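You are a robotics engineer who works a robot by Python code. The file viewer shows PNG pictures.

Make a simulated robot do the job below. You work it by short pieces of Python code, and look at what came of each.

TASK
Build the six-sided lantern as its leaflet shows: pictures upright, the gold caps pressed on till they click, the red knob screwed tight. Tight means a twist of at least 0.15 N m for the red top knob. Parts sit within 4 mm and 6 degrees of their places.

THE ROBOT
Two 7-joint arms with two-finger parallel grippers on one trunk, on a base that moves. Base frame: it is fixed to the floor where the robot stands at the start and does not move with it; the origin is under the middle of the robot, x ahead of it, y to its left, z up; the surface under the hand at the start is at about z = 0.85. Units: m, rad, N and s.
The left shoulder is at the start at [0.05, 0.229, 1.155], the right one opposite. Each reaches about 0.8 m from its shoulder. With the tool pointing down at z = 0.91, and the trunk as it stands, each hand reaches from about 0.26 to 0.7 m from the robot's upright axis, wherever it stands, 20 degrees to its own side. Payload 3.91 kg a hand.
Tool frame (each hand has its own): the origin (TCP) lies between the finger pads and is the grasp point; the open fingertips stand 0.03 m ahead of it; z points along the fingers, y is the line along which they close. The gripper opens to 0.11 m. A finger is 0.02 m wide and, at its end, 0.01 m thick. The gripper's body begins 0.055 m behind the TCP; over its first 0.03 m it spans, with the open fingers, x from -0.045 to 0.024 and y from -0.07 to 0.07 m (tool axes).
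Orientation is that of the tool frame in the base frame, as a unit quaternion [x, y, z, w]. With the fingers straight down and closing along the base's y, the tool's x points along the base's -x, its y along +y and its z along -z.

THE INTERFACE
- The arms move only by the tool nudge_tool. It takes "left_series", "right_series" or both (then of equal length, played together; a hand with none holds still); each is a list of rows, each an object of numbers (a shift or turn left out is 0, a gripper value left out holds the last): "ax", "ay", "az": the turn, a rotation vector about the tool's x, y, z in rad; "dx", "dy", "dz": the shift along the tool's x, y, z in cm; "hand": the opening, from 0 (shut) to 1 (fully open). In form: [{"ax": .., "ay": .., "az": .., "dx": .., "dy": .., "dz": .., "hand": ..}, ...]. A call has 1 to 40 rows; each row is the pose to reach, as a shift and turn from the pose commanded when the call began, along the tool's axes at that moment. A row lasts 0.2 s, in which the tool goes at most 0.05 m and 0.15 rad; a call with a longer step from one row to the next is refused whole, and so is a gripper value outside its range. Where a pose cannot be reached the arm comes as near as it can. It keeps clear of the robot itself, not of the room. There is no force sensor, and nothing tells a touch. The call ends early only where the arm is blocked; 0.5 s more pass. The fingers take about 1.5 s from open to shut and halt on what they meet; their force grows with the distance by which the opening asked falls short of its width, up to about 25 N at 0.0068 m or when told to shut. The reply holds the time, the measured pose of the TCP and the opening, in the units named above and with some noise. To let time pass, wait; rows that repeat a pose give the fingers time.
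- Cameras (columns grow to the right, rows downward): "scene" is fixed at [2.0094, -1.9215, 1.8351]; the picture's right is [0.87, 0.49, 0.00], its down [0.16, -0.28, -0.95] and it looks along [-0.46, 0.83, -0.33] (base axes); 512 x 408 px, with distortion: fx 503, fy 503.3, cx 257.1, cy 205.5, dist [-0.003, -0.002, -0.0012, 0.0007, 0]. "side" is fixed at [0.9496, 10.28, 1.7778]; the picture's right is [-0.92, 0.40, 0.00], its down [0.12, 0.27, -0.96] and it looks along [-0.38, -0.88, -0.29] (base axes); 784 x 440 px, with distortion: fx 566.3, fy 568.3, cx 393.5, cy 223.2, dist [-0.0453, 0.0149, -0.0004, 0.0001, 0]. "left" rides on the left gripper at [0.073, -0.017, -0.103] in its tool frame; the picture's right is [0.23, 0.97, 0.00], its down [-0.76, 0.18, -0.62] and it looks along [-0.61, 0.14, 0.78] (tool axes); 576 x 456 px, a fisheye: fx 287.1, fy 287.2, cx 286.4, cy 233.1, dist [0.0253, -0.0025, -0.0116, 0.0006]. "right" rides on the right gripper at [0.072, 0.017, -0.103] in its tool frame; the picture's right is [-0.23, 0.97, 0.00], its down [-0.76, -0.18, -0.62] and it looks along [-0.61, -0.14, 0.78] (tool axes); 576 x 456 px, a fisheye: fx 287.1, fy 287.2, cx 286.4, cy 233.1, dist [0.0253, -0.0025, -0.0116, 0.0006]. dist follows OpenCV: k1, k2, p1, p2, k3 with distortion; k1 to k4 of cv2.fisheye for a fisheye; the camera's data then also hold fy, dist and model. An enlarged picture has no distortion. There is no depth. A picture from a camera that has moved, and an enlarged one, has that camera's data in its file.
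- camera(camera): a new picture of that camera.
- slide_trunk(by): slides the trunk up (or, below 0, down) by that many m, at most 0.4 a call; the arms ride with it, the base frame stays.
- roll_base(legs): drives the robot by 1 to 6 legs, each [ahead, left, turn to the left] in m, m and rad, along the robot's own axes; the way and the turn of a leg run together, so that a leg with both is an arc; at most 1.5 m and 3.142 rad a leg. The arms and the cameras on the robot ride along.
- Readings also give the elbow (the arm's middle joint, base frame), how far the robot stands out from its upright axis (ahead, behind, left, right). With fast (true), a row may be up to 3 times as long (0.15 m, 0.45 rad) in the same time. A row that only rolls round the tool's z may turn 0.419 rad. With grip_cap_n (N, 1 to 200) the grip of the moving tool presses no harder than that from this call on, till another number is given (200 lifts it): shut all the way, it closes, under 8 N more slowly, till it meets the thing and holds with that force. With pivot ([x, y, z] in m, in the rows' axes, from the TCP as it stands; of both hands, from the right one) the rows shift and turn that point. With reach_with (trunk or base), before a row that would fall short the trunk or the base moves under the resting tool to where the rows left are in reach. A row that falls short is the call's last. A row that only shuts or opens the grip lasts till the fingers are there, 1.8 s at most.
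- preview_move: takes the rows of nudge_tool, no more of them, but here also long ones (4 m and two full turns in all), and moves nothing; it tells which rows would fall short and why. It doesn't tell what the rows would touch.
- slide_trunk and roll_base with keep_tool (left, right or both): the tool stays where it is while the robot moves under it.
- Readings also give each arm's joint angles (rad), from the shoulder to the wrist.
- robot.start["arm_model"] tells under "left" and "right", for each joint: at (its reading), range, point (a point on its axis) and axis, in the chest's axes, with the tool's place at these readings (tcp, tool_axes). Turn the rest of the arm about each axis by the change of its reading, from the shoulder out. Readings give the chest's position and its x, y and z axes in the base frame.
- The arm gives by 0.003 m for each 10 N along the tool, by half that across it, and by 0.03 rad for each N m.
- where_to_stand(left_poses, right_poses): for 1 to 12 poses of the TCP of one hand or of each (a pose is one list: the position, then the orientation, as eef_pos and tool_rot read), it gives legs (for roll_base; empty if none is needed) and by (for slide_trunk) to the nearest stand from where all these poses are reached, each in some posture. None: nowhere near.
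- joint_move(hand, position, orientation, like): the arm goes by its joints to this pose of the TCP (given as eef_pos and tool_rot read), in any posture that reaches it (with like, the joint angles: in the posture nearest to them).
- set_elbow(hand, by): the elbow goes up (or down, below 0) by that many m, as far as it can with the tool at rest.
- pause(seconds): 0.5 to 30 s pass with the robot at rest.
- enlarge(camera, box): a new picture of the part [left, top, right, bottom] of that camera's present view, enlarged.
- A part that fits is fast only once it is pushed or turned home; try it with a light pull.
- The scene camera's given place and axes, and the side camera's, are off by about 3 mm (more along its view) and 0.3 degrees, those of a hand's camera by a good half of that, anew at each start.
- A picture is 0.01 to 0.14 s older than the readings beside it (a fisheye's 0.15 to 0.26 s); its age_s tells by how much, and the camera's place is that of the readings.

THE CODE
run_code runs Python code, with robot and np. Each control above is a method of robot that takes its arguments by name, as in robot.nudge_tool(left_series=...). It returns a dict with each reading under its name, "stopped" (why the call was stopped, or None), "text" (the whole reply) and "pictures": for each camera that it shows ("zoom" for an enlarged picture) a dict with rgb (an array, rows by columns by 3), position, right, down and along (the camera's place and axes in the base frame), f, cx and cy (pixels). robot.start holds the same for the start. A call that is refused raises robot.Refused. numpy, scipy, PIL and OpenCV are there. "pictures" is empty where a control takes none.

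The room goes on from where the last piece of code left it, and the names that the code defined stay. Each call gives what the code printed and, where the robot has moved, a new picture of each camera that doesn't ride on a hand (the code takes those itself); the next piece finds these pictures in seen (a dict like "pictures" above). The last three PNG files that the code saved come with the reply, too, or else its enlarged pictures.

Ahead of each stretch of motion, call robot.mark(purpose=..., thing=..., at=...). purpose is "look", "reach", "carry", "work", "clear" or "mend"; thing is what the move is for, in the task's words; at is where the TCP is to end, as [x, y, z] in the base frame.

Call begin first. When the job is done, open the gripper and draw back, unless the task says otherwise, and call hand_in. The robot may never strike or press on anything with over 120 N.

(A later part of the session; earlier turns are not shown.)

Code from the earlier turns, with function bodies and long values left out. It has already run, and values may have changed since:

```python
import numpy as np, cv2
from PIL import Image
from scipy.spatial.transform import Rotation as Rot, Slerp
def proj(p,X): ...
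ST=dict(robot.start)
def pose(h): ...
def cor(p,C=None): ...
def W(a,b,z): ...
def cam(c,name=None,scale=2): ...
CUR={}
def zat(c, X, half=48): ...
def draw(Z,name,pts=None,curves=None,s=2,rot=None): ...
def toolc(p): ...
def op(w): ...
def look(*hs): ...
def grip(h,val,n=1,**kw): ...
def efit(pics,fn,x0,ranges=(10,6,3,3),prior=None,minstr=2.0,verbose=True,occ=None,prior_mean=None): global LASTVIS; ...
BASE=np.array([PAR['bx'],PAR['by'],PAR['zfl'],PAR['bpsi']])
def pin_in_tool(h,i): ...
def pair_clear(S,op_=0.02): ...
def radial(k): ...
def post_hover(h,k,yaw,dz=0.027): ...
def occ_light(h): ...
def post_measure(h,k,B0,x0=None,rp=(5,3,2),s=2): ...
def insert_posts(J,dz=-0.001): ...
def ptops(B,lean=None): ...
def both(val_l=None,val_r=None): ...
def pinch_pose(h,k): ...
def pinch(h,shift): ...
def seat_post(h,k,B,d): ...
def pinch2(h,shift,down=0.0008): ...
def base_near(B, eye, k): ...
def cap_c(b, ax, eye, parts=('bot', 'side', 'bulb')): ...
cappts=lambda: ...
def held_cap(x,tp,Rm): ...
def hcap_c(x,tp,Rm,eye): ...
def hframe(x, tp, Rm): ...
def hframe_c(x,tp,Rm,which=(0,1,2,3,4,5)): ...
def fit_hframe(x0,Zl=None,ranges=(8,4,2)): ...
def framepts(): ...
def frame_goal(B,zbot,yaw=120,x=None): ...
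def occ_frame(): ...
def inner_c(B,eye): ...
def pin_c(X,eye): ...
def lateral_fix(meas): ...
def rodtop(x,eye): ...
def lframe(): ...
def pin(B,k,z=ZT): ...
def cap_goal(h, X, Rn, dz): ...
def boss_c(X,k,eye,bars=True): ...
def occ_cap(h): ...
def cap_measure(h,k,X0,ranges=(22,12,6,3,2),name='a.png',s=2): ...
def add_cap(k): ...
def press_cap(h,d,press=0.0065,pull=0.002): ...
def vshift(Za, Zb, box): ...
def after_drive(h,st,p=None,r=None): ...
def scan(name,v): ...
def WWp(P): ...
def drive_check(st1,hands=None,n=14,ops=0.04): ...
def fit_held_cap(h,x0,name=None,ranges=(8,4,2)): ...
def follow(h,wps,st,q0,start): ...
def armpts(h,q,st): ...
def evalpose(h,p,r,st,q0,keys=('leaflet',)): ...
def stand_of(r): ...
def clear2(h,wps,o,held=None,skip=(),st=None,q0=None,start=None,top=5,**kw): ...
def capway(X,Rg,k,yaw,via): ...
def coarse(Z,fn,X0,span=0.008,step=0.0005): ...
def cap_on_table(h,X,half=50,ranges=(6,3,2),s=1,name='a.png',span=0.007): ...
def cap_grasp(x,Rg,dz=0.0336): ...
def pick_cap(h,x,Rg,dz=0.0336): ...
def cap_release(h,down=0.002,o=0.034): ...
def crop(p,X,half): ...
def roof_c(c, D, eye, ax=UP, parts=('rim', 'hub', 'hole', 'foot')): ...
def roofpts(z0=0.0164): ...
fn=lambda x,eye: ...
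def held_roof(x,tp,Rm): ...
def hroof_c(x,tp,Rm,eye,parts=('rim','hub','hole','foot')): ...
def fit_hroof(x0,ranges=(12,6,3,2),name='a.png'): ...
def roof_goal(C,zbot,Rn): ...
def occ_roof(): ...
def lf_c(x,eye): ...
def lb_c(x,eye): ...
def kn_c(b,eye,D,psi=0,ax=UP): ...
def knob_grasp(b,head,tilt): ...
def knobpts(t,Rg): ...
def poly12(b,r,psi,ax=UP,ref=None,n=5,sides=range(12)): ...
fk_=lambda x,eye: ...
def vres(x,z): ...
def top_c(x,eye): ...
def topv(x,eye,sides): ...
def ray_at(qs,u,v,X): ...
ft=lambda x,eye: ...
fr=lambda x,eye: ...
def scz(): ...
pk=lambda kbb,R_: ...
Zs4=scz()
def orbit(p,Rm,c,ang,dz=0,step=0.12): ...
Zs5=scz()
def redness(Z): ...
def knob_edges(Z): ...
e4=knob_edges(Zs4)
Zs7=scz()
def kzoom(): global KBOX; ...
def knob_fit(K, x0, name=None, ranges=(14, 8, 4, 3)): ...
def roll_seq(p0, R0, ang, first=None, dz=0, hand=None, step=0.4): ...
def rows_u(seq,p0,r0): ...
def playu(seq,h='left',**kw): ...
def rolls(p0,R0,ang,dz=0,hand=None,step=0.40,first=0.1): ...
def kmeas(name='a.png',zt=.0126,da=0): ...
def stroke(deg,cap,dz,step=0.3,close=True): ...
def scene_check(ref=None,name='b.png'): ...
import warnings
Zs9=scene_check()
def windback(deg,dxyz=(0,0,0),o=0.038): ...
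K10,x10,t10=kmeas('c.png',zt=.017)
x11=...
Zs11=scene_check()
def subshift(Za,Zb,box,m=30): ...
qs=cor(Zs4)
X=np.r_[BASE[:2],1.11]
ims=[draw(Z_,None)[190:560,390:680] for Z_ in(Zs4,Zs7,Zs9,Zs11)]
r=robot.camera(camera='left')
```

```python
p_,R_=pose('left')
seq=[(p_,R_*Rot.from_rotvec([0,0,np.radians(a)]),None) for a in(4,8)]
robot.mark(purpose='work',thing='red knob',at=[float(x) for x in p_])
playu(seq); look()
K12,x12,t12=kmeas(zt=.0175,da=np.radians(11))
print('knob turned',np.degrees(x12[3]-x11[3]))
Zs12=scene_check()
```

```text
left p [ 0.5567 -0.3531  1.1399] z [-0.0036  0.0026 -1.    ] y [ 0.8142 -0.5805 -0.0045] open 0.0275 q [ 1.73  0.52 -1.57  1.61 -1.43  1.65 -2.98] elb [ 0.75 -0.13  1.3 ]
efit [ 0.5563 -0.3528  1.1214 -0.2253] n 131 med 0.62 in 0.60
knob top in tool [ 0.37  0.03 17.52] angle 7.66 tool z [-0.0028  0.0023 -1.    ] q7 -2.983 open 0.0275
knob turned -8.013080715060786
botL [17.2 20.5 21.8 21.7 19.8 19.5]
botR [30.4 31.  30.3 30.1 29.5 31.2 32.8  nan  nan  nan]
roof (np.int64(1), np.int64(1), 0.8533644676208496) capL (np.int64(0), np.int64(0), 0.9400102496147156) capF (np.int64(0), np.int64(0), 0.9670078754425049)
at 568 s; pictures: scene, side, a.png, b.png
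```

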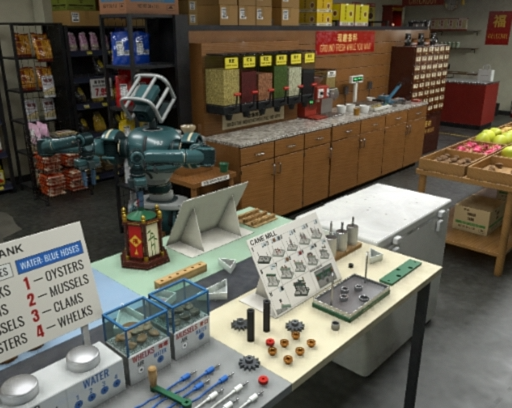

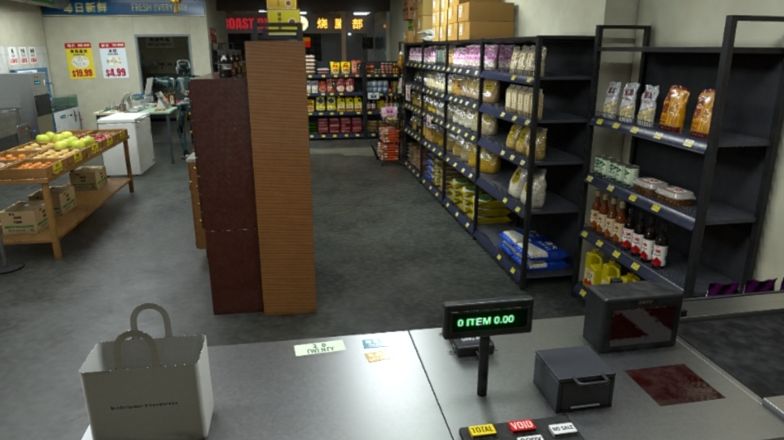

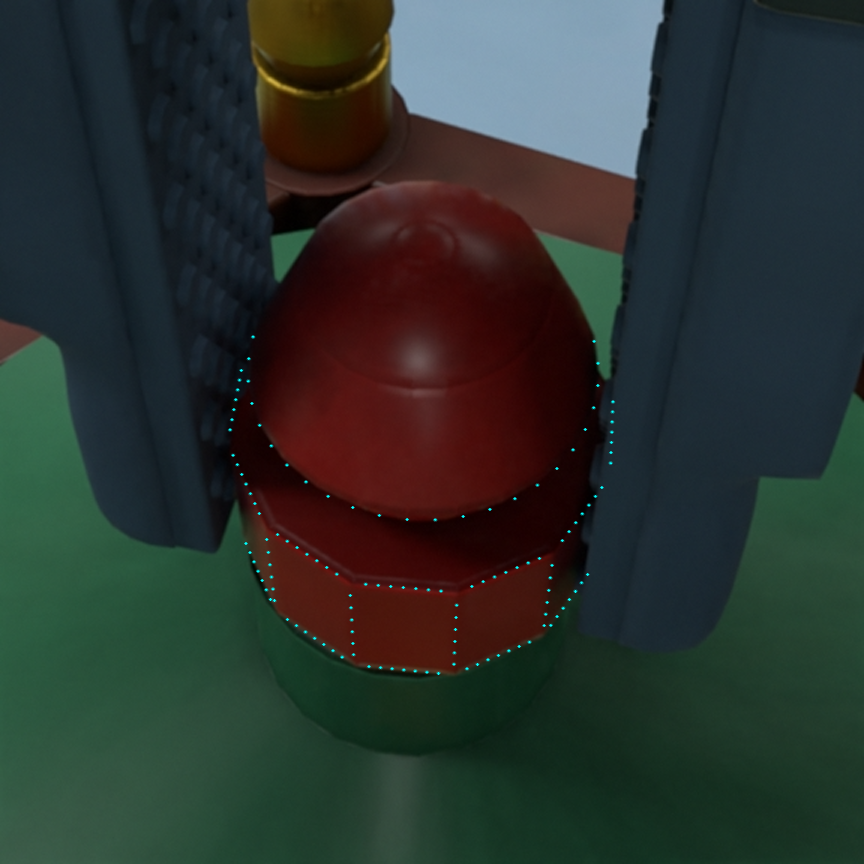

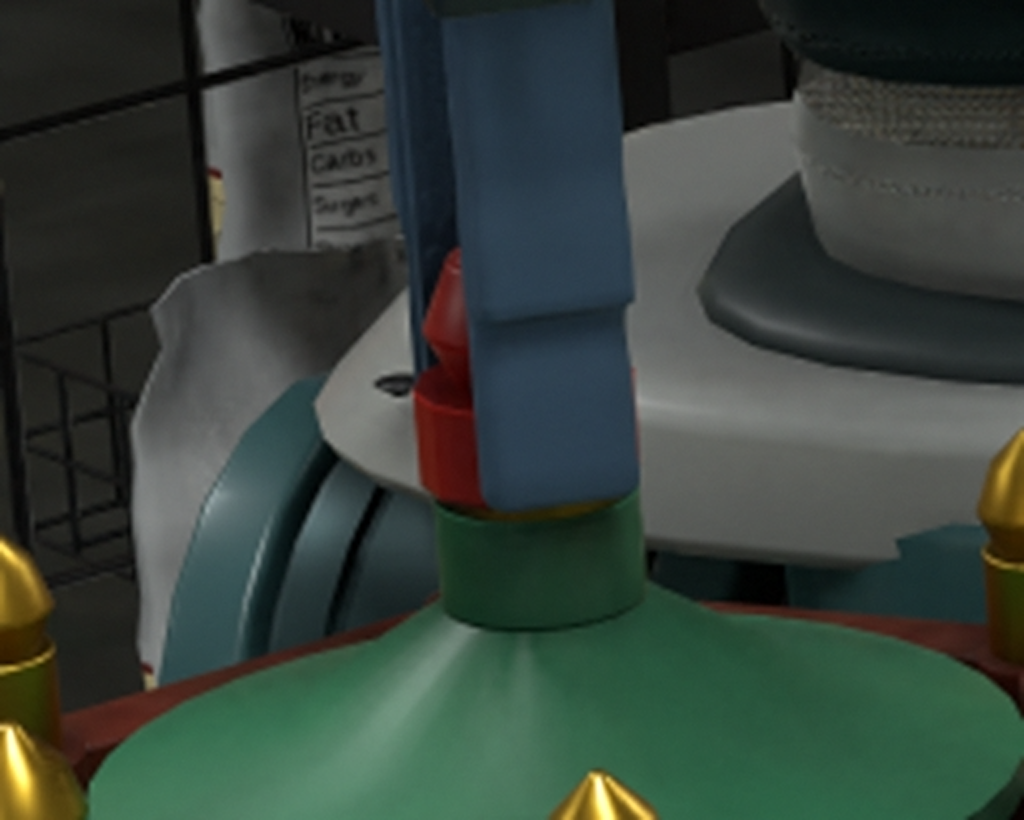

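```python
windback(337.7,(0,0,0.0003))
K13,x13,t13=kmeas('c.png',zt=.018)
def stroke(deg,cap,dz,step=0.3,close=True):
    p_,R_=pose('left')
    seq=rolls(p_,R_,-np.radians(deg),dz=dz,step=step)
    robot.mark(purpose='work',thing='red knob',at=[float(x) for x in seq[-1][0]])
    if close: grip('left',0,grip_cap_n=cap); ST['left_eef_pos']=list(p_); ST['left_tool_rot']=list(R_.as_quat())
    r=playu(seq,grip_cap_n=cap); look(); return r
if np.hypot(*t13[:2])<0.0009 and 0.016<t13[2]<0.020:
    stroke(330,4,-0.0013)
    K14,x14,t14=kmeas(zt=.018)
Zs14=scene_check()
print('11->14',subshift(Zs11,Zs14,(400,235,470,420)),subshift(Zs11,Zs14,(405,450,490,520)))
```

```text
left p [ 0.5567 -0.3526  1.14  ] z [-0.005   0.0027 -1.    ] y [ 0.5339 -0.8455 -0.005 ] open 0.0377 q [ 2.06  0.45 -2.02  1.61 -1.13  1.35  2.82] elb [ 0.73 -0.11  1.38]
efit [ 0.5565 -0.3519  1.1221 -0.7488] n 126 med 0.56 in 0.68
knob top in tool [-0.1   0.5  17.86] angle -0.1 tool z [-0.0004  0.0033 -1.    ] q7 2.826 open 0.0377
opening 0.0294 None
left p [ 0.5576 -0.3526  1.1384] z [-0.0021  0.0034 -1.    ] y [ 0.8843 -0.4669 -0.0034] open 0.0293 q [ 1.74  0.52 -1.58  1.6  -1.42  1.64 -2.85] elb [ 0.76 -0.13  1.31]
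efit [ 0.5561 -0.3535  1.1205 -0.2057] n 124 med 0.52 in 0.77
knob top in tool [-0.05  0.12 18.19] angle 1.09 tool z [-0.0022  0.0026 -1.    ] q7 -2.848 open 0.0293
botL [25.3 25.3 27.6 28.  28.6 28.2]
botR [nan nan nan nan nan nan nan nan nan nan]
roof (np.int64(2), np.int64(1), 0.8482299447059631) capL (np.int64(0), np.int64(0), 0.9499785304069519) capF (np.int64(0), np.int64(0), 0.9696906805038452)
11->14 (0, 8.51, 0.995) (-1, 6.37, 0.991)
at 579 s; pictures: scene, side, c.png, a.png, b.png
```

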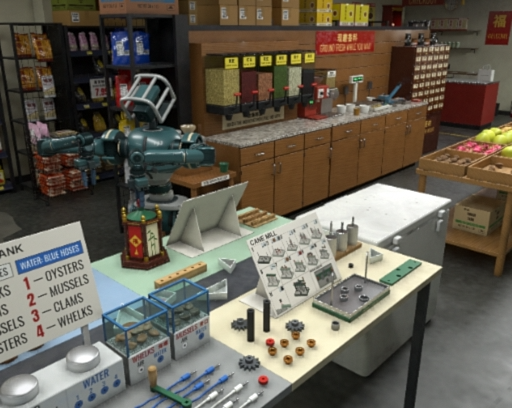

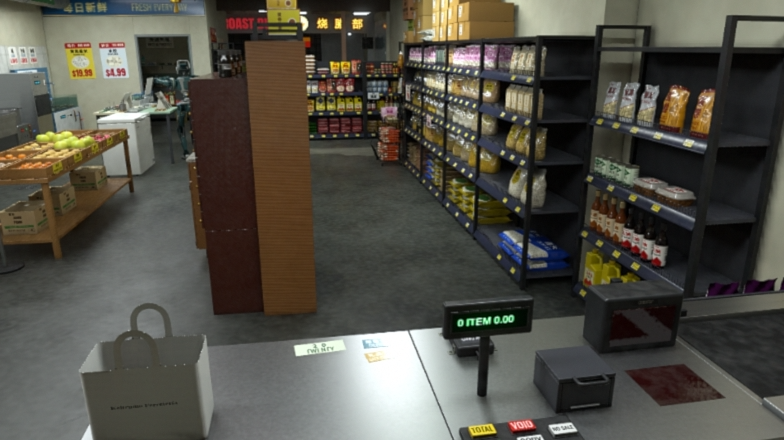

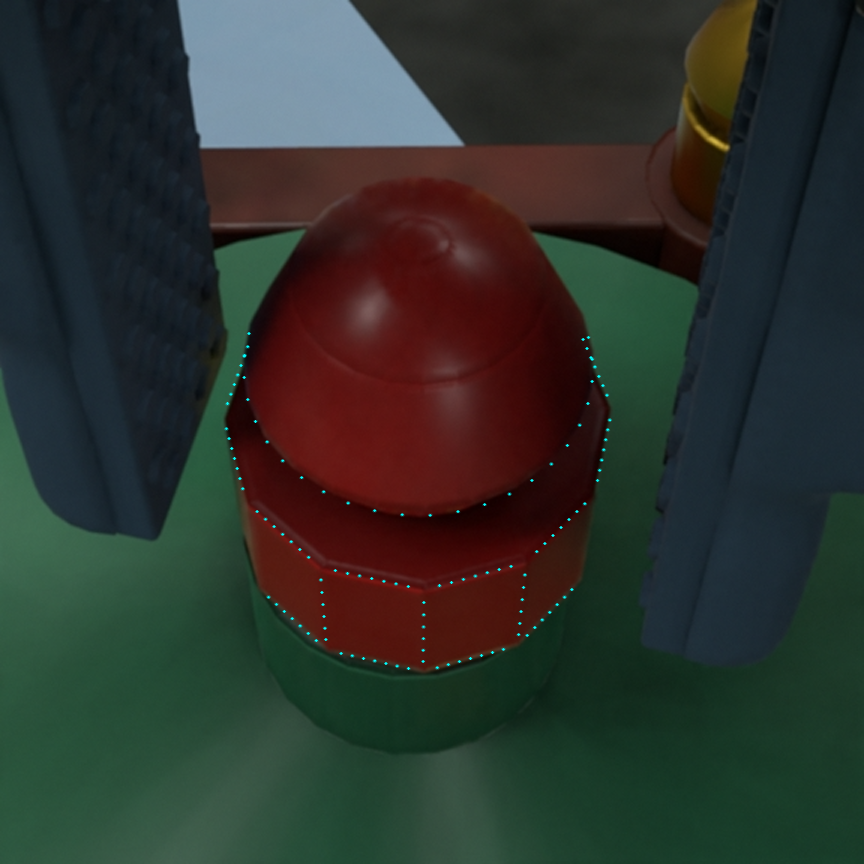

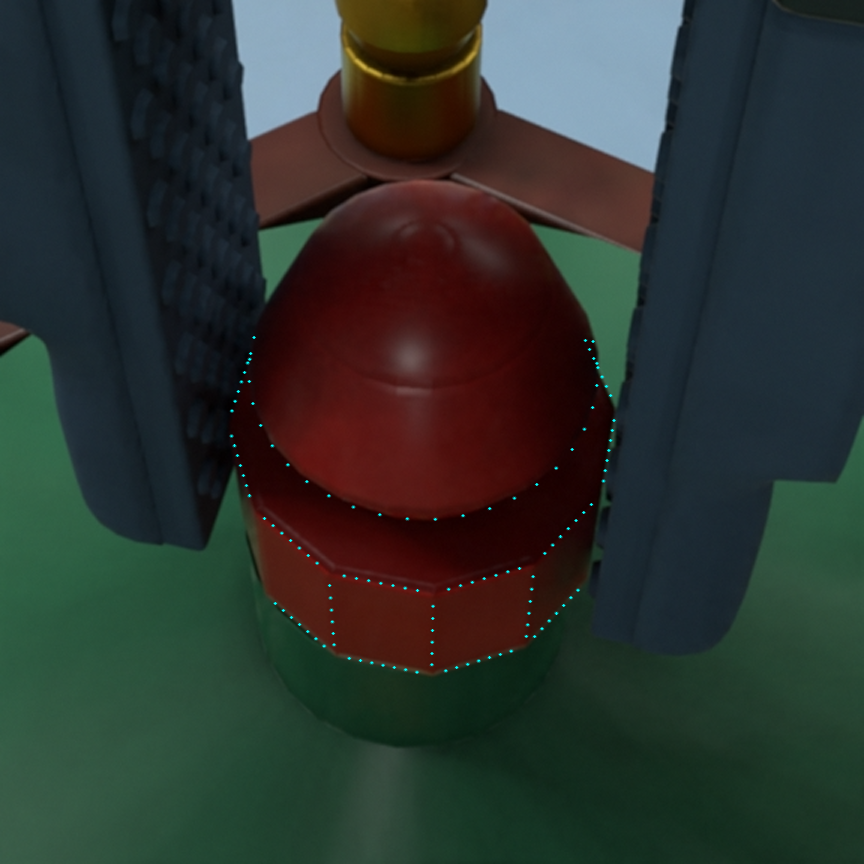

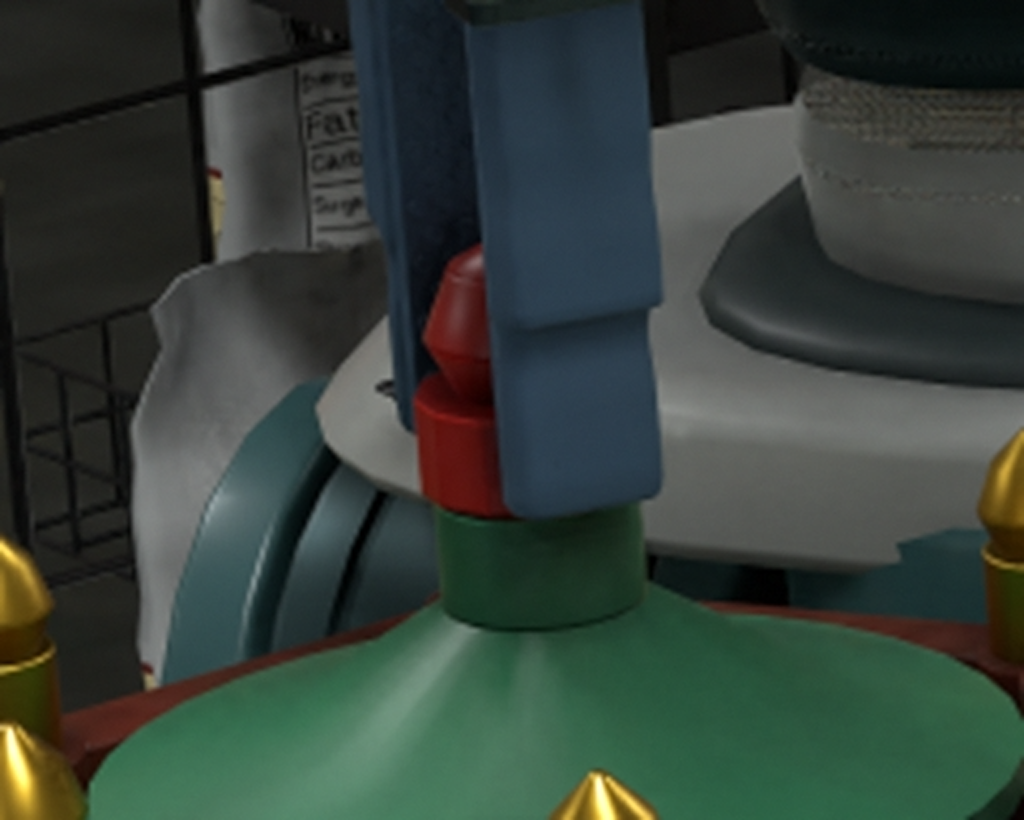

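```python
windback(331,(0,0,0.0))
K15,x15,t15=kmeas('c.png',zt=.018)
Zs15=scz()
if np.hypot(*t15[:2])<0.0009 and 0.016<t15[2]<0.020:
    stroke(160,4,-0.0006)
    K16,x16,t16=kmeas(zt=.018)
Zs16=scene_check()
```

```text
left p [ 0.5568 -0.3519  1.1381] z [ 0.0013  0.0025 -1.    ] y [ 0.5482 -0.8363 -0.0013] open 0.0375 q [ 2.05  0.45 -2.01  1.61 -1.14  1.36  2.85] elb [ 0.73 -0.11  1.38]
efit [ 0.5554 -0.3522  1.1198 -0.7233] n 126 med 0.45 in 0.74
knob top in tool [ 0.34  0.75 17.86] angle 0.42 tool z [ 0.      0.0041 -1.    ] q7 2.845 open 0.0375
opening 0.0285 None
left p [ 0.5567 -0.352   1.1392] z [ 0.0027  0.0036 -1.    ] y [-0.7995  0.6007  0.    ] open 0.0285 q [ 1.85  0.5  -1.74  1.61 -1.33  1.53  0.12] elb [ 0.75 -0.12  1.34]
efit [ 0.5562 -0.3535  1.1205  2.7507] n 125 med 0.50 in 0.70
knob top in tool [ 0.65 -0.08 16.91] angle -0.55 tool z [ 0.0029  0.0006 -1.    ] q7 0.117 open 0.0285
botL [30.4 28.9 29.1 30.2 30.4 30.5]
botR [nan nan nan nan nan nan nan nan nan nan]
roof (np.int64(0), np.int64(0), 0.8670694828033447) capL (np.int64(0), np.int64(0), 0.9416666626930237) capF (np.int64(0), np.int64(0), 0.9867554903030396)
at 587 s; pictures: scene, side, c.png, a.png, b.png
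```

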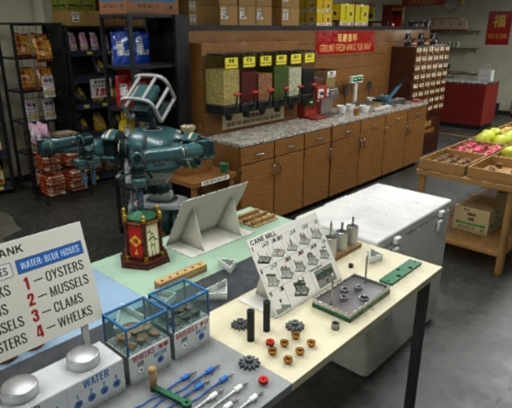

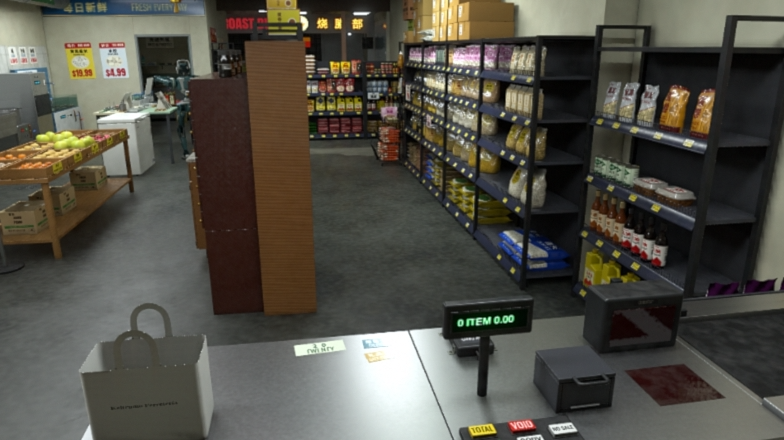

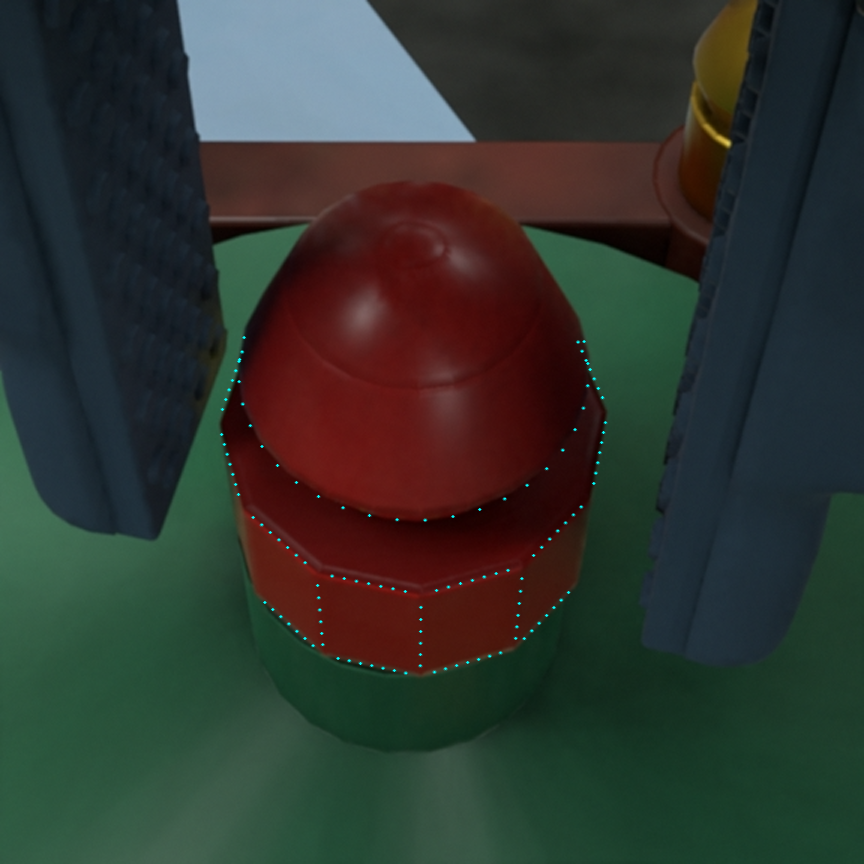

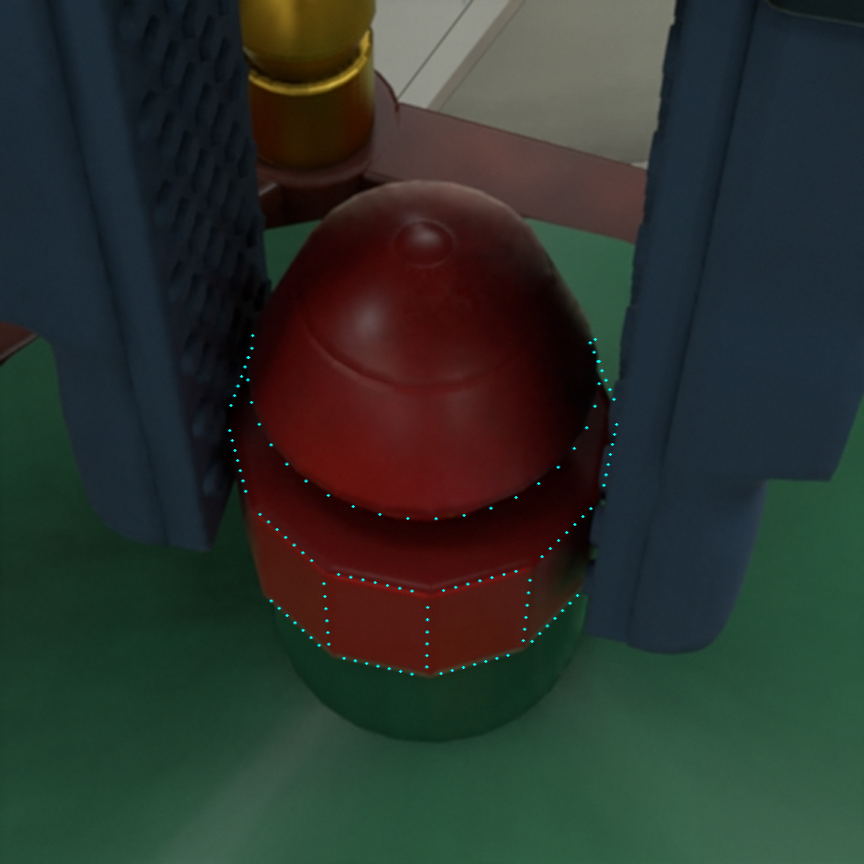

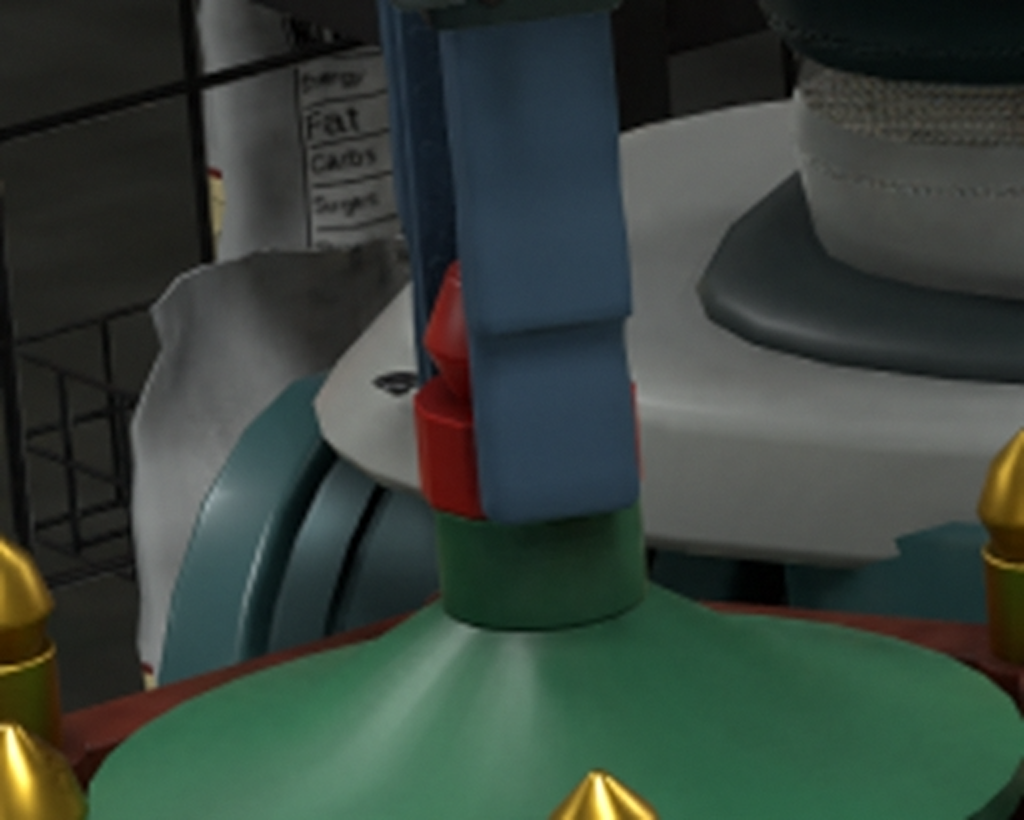

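```python
def yaws(n=20):
    v=[]
    for i in range(n):
        p_,R_=toolc(cam('left')); y=R_.apply([0,1,0]); v.append(np.r_[np.arctan2(y[1],y[0]),p_])
    v=np.array(v); v[:,0]=np.unwrap(v[:,0]); return v.mean(0),v.std(0)
m16,s16=yaws(); print(m16,s16*1000)
print(ST.keys())
```

```text
[ 2.4985  0.5565 -0.353   1.1374] [0. 0. 0. 0.]
dict_keys(['stopped', 'text', 't', 'left_eef_pos', 'left_tool_rot', 'left_opening', 'left_joint angles', 'left_elbow', 'right_eef_pos', 'right_tool_rot', 'right_opening', 'right_joint angles', 'right_elbow', 'trunk travel left (down, up)', 'robot x, y, heading', 'stands out', 'chest position', 'chest axes', 'pictures', 'arm_model', "left joints allow a turn about the tool's z of", "right joints allow a turn about the tool's z of", 'stopped in leg 1', 'cut short'])
at 587 s; pictures: none, as the robot has not moved
```

```python
def lant_zoom(): return zat('scene',np.r_[BASE[:2],0.98],40)
LZ0=lant_zoom()
def cap_shift(Z):
    A=cv2.cvtColor(draw(Zs4,None),cv2.COLOR_RGB2GRAY).astype(np.float32); Bm=cv2.cvtColor(draw(Z,None),cv2.COLOR_RGB2GRAY).astype(np.float32)
    l,t,r_,b=550,762,660,820; m=150
    f=lambda Z_:(lambda a:np.clip((a[...,0]-a[...,2]*.5-a[...,1]*.5)/(a.sum(2)/3+15),0,.5))(draw(Z_,None).astype(np.float32))
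    res=cv2.matchTemplate(f(Z)[t-20:b,l-m:r_+m],f(Zs4)[t:b,l:r_],cv2.TM_CCOEFF_NORMED); j=np.unravel_index(res.argmax(),res.shape); return int(j[1]-m),int(j[0]-20),round(float(res.max()),2)
lag=-0.55; LOG=[]
def step_turn(deg,cap,dz=0,dxy=(0,0),step=0.25,guess=0):
    global lag
    p_,R_=pose('left'); n=max(2,int(np.ceil(np.radians(deg)/min(step,.14)))) 
    seq=[(p_+np.r_[dxy,dz]*k/n,R_*Rot.from_rotvec([0,0,np.radians(deg)*k/n]),None) for k in range(1,n+1)]
    robot.mark(purpose='work',thing='red knob',at=[float(x) for x in seq[-1][0]])
    playu(seq,grip_cap_n=cap); look()
    K,x,t=kmeas(zt=.0175,da=np.radians(lag+guess)); p_,R_=pose('left'); yv=R_.apply([0,1,0]); new=np.degrees(x[3]-np.arctan2(yv[1],yv[0]))-15
    dl=(new-lag+10)%30-10; lag=(new+15)%30-15
    Z=scz(); draw(Z,'b.png',s=2); cs=cap_shift(Z); print('extra lag %.2f'%dl,'lantern',cs); LOG.append((deg,cap,dl,cs,K,Z,CUR['left'])); return dl,cs
for i in range(3):
    dl,cs=step_turn(40,4,dz=-0.00014)
    if abs(dl)>1.5 or abs(cs[0])>3: break
```

```text
left p [ 0.5568 -0.352   1.1391] z [-0.0022  0.0018 -1.    ] y [-0.2264  0.974   0.0022] open 0.0285 q [ 1.83  0.51 -1.71  1.61 -1.34  1.56 -0.58] elb [ 0.75 -0.12  1.33]
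efit [ 0.5555 -0.3527  1.1204  2.0743] n 125 med 0.38 in 0.69
knob top in tool [ 0.75 -0.11 16.79] angle 0.69 tool z [ 0.0002 -0.0012 -1.    ] q7 -0.576 open 0.0285
extra lag 1.24 lantern (0, 0, 0.99)
left p [ 0.5568 -0.3521  1.1389] z [-0.0024 -0.0015 -1.    ] y [ 0.453   0.8915 -0.0024] open 0.0285 q [ 1.8   0.51 -1.67  1.61 -1.37  1.58 -1.27] elb [ 0.76 -0.13  1.32]
efit [ 0.5548 -0.3522  1.1211  1.3647] n 125 med 0.53 in 0.66
knob top in tool [ 0.9  -0.17 16.33] angle 0.21 tool z [-0.0032  0.0019 -1.    ] q7 -1.272 open 0.0285
extra lag -0.48 lantern (0, 0, 0.99)
left p [ 0.5564 -0.3528  1.1374] z [ 0.0011  0.0017 -1.    ] y [0.9205 0.3907 0.0017] open 0.0298 q [ 1.76  0.52 -1.62  1.61 -1.4   1.61 -1.96] elb [ 0.75 -0.12  1.31]
efit [ 0.5561 -0.3522  1.1197  0.7811] n 115 med 1.03 in 0.48
knob top in tool [-0.19  0.07 17.05] angle 6.85 tool z [-0.0005  0.0037 -1.    ] q7 -1.963 open 0.0297
extra lag 6.64 lantern (-1, 0, 0.98)
at 593 s; pictures: scene, side, a.png, b.png
```

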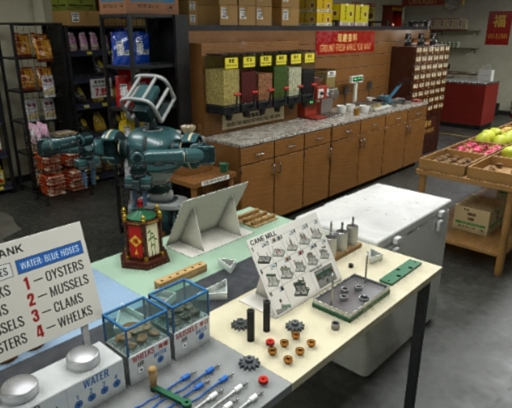

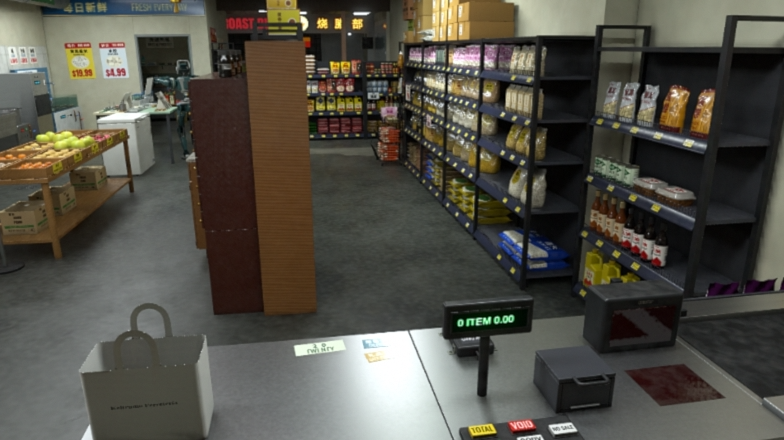

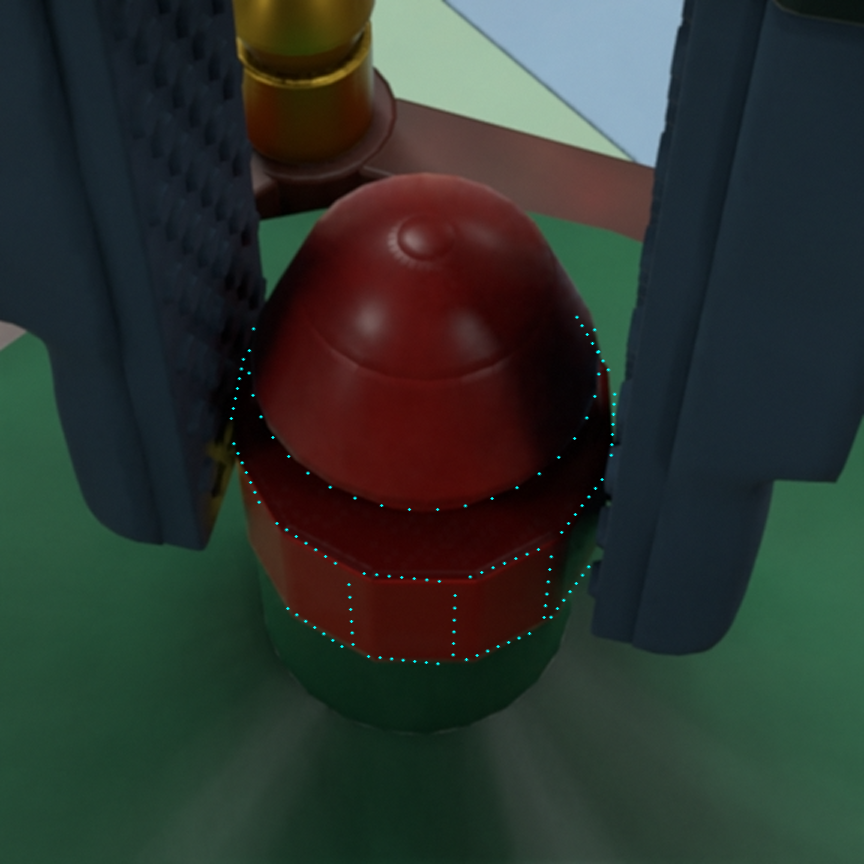

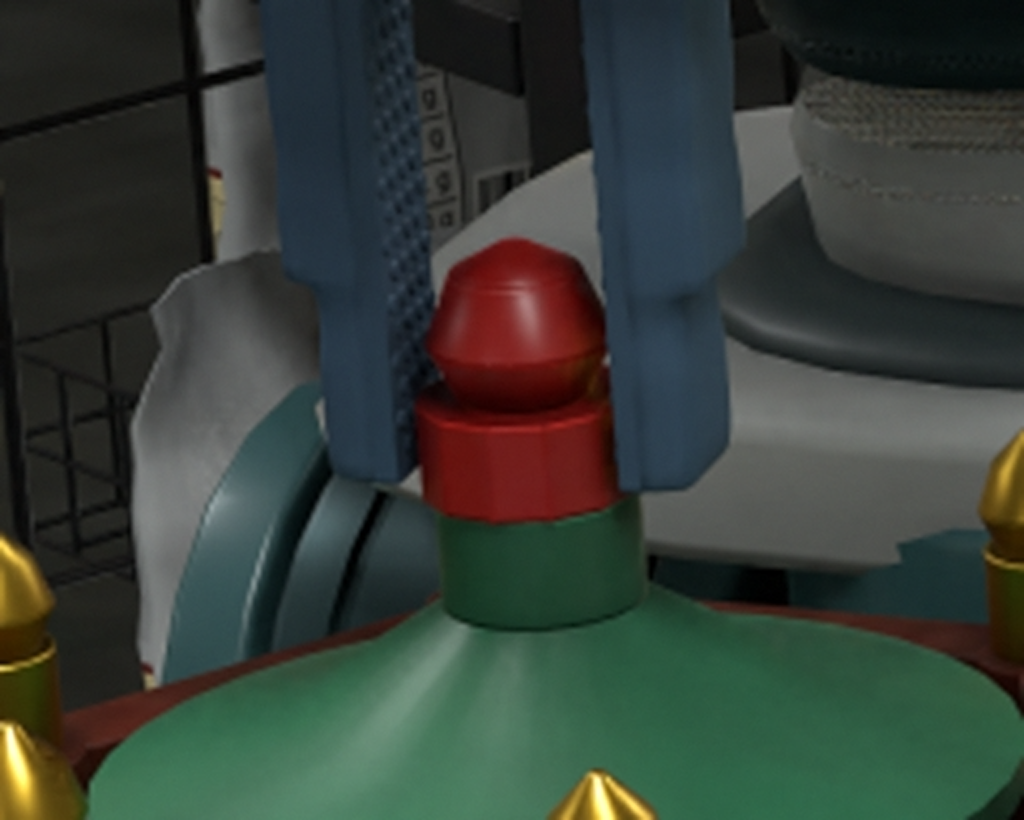

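```python
K17,x17,t17=kmeas('c.png',zt=.0172,da=np.radians(12))
draw(CUR['left'],'a.png',s=1.5)
```

```text
efit [ 0.556  -0.3523  1.1196  0.8964] n 130 med 0.46 in 0.71
knob top in tool [-0.25  0.03 17.16] angle 13.45 tool z [-0.0005  0.0037 -1.    ] q7 -1.963 open 0.0297
at 593 s; pictures: c.png, a.png
```

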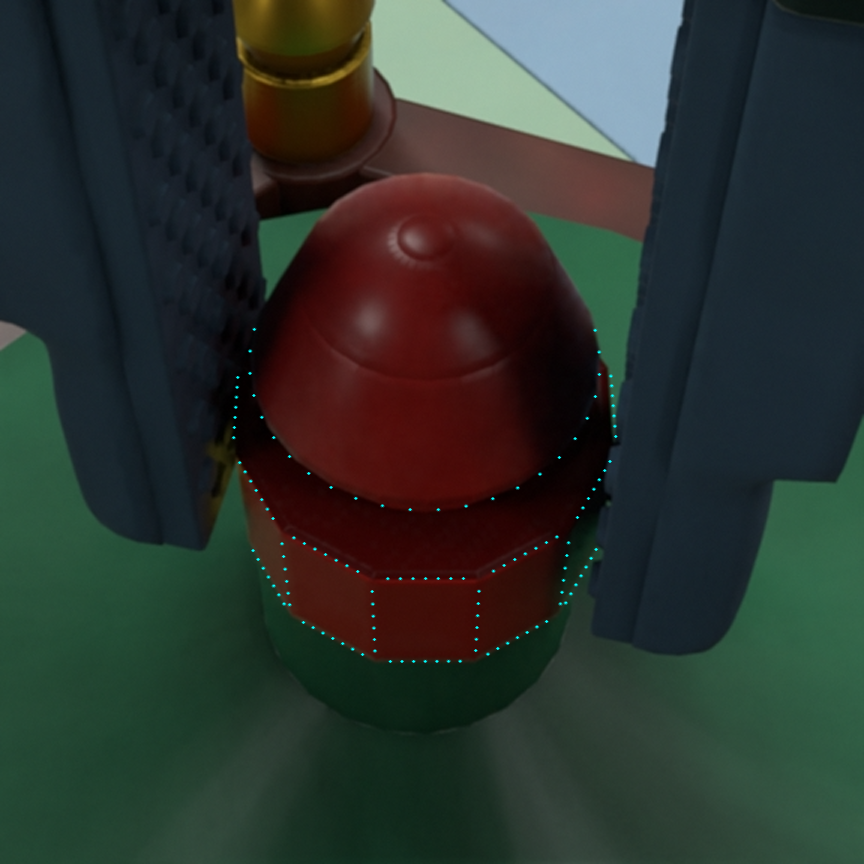

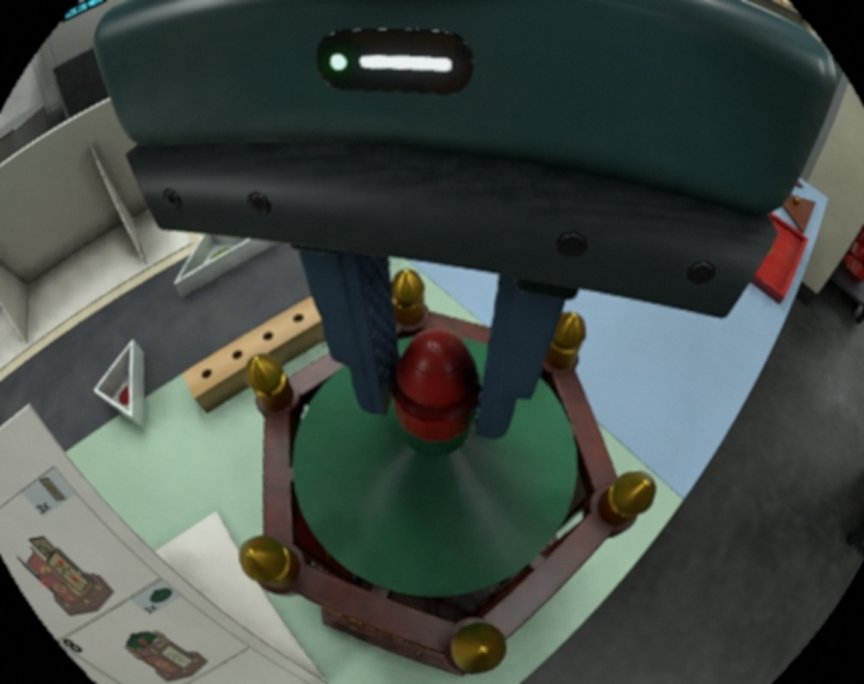

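```python
def nominal(Z,p_,R_,Rn):
    T=(Rn*R_.inv()); Z2=dict(Z); pn=np.array([0.5562,-0.3527,1.1375])
    Z2['position']=pn+T.apply(np.array(Z['position'])-p_)
    for k in('right','down','along'): Z2[k]=T.apply(np.array(Z[k]))
    return Z2
AE=[0.47]
def hand_yaw(name=None,b0=-0.50,b1=-0.13):
    P=cam('left'); p_,R_=toolc(P); yv=R_.apply([0,1,0]); y0=np.arctan2(yv[1],yv[0])
    Rn=Rot.from_rotvec([0,0,y0-np.pi/2])*Rot.from_matrix(np.diag([-1.,1,-1]))
    pics=[nominal(P,p_,R_,Rn)]
    def fn(x,e):
        bb=np.linspace(b0,b1,120); return [np.array([W(x[0]+x[1]*(b+0.212),b,0.8505) for b in bb])]
    x=efit(pics,fn,[AE[0],0],ranges=(14,6,3,2),verbose=False); AE[0]=x[0]
    x=efit(pics,fn,x,ranges=(2,),verbose=bool(name))
    if name: draw(pics[0],name,curves=fn(x,None),s=1.5)
    # the edge seems turned by -x[1] about z, so the hand is turned by +x[1] from the reading
    return y0+x[1],x
q_=cor(CUR['left']); u,v=575-682/1.5,455-497/1.5
for a_ in(0.45,0.47,0.49,0.51): print(a_,(np.array([575,455])-proj(q_,W(a_,-0.3,.8505)))*1.5)
```

```text
0.45 [637.3274 606.2056]
0.47 [622.602  592.4909]
0.49 [607.6189 578.4026]
0.51 [592.4502 564.0085]
at 593 s; pictures: none, as the robot has not moved
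```

```python
AE[0]=0.465
Y0,xe=hand_yaw('a.png',-0.50,-0.12); print(Y0,xe)
print([round(hand_yaw(None,-0.50,-0.12)[0]-Y0,5) for i in range(5)])
```

```text
efit [0.4807 0.0038] n 99 med 0.05 in 1.00
0.40353641312525745 [0.4807 0.0038]
[np.float64(2e-05), np.float64(-0.0), np.float64(-1e-05), np.float64(-5e-05), np.float64(-5e-05)]
at 593 s; pictures: a.png
```

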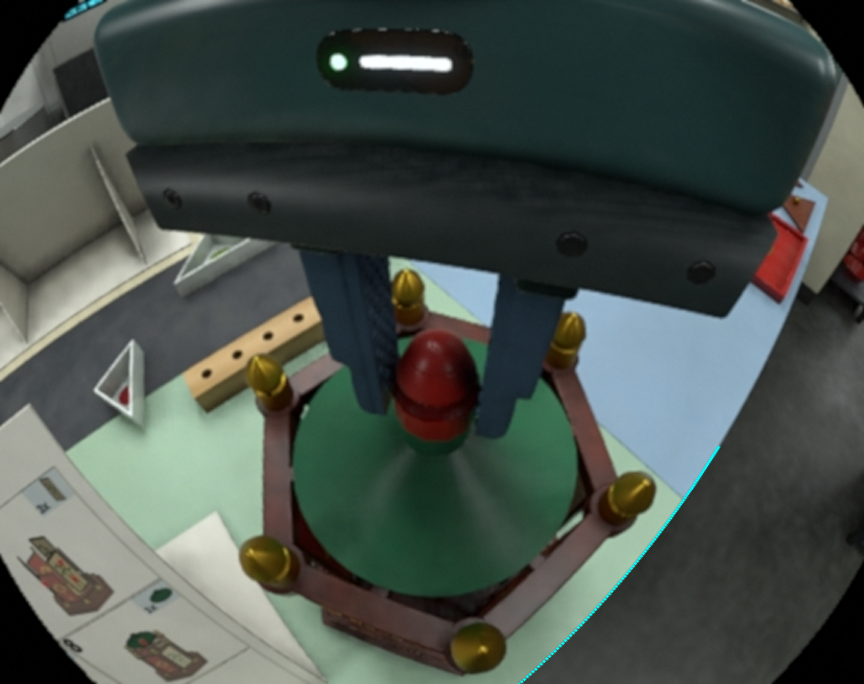

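```python
lag=13.45; CMD=0.0
def firm(deg,cap,dz=0,pre=0,guess=0):
    global lag,CMD
    p_,R_=pose('left'); n=max(2,int(np.ceil(deg/4)))
    seq=[(p_+[0,0,dz*k/max(pre,1)],R_,0.0) for k in range(1,pre+1)]+[(p_+[0,0,dz],R_*Rot.from_rotvec([0,0,np.radians(deg)*k/n]),0.0) for k in range(1,n+1)]
    robot.mark(purpose='work',thing='red knob',at=[float(x) for x in seq[-1][0]])
    playu(seq,grip_cap_n=cap); CMD+=np.radians(deg)
    Ya,_=hand_yaw(None,-0.50,-0.15)
    look(); Y,xe=hand_yaw('c.png',-0.50,-0.15)
    print('give mrad: at once %.2f, later %.2f -> twist %.2f N m'%((Ya-Y0+CMD)*1e3,(Y-Y0+CMD)*1e3,(Y-Y0+CMD)/0.03))
    p_,R_=pose('left'); K=kzoom(); yv=R_.apply([0,1,0]); a0=np.arctan2(yv[1],yv[0])+np.radians(15)
    best=None
    for g in(0,deg/2,deg):
        x=knob_fit(K,np.r_[p_+R_.apply([0,0,.017]),a0+np.radians(lag+g)],None); print('  start',g,'lag',np.degrees(x[3]-a0))
    Z=scz(); draw(Z,'b.png',s=2); draw(K,'a.png',s=1.5); print('lantern',cap_shift(Z),'open',ST['left_opening']); LOG.append((deg,cap,K,Z,Y)); return K
Y0,_=hand_yaw(None,-0.50,-0.15)
K18=firm(8,16,dz=-0.0025,pre=3)
```

```text
left p [ 0.5565 -0.3527  1.1374] z [ 0.0016 -0.0012 -1.    ] y [0.9635 0.2677 0.0012] open 0.0291 q [ 1.76  0.52 -1.63  1.61 -1.4   1.6  -2.09] elb [ 0.75 -0.12  1.31]
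efit [0.4799 0.0039] n 112 med 0.05 in 1.00
give mrad: at once 21.27, later 7.13 -> twist 0.24 N m
efit [ 0.5546 -0.3526  1.1204  0.7639] n 130 med 0.47 in 0.68
  start 0 lag 13.462215587751285
efit [ 0.5546 -0.3526  1.1206  0.762 ] n 122 med 0.42 in 0.71
  start 4.0 lag 13.353070847448635
efit [ 0.5547 -0.3527  1.1202  0.7558] n 124 med 0.50 in 0.70
  start 8 lag 12.998136115611599
lantern (-1, 0, 0.98) open 0.0291
at 595 s; pictures: scene, side, c.png, b.png, a.png
```

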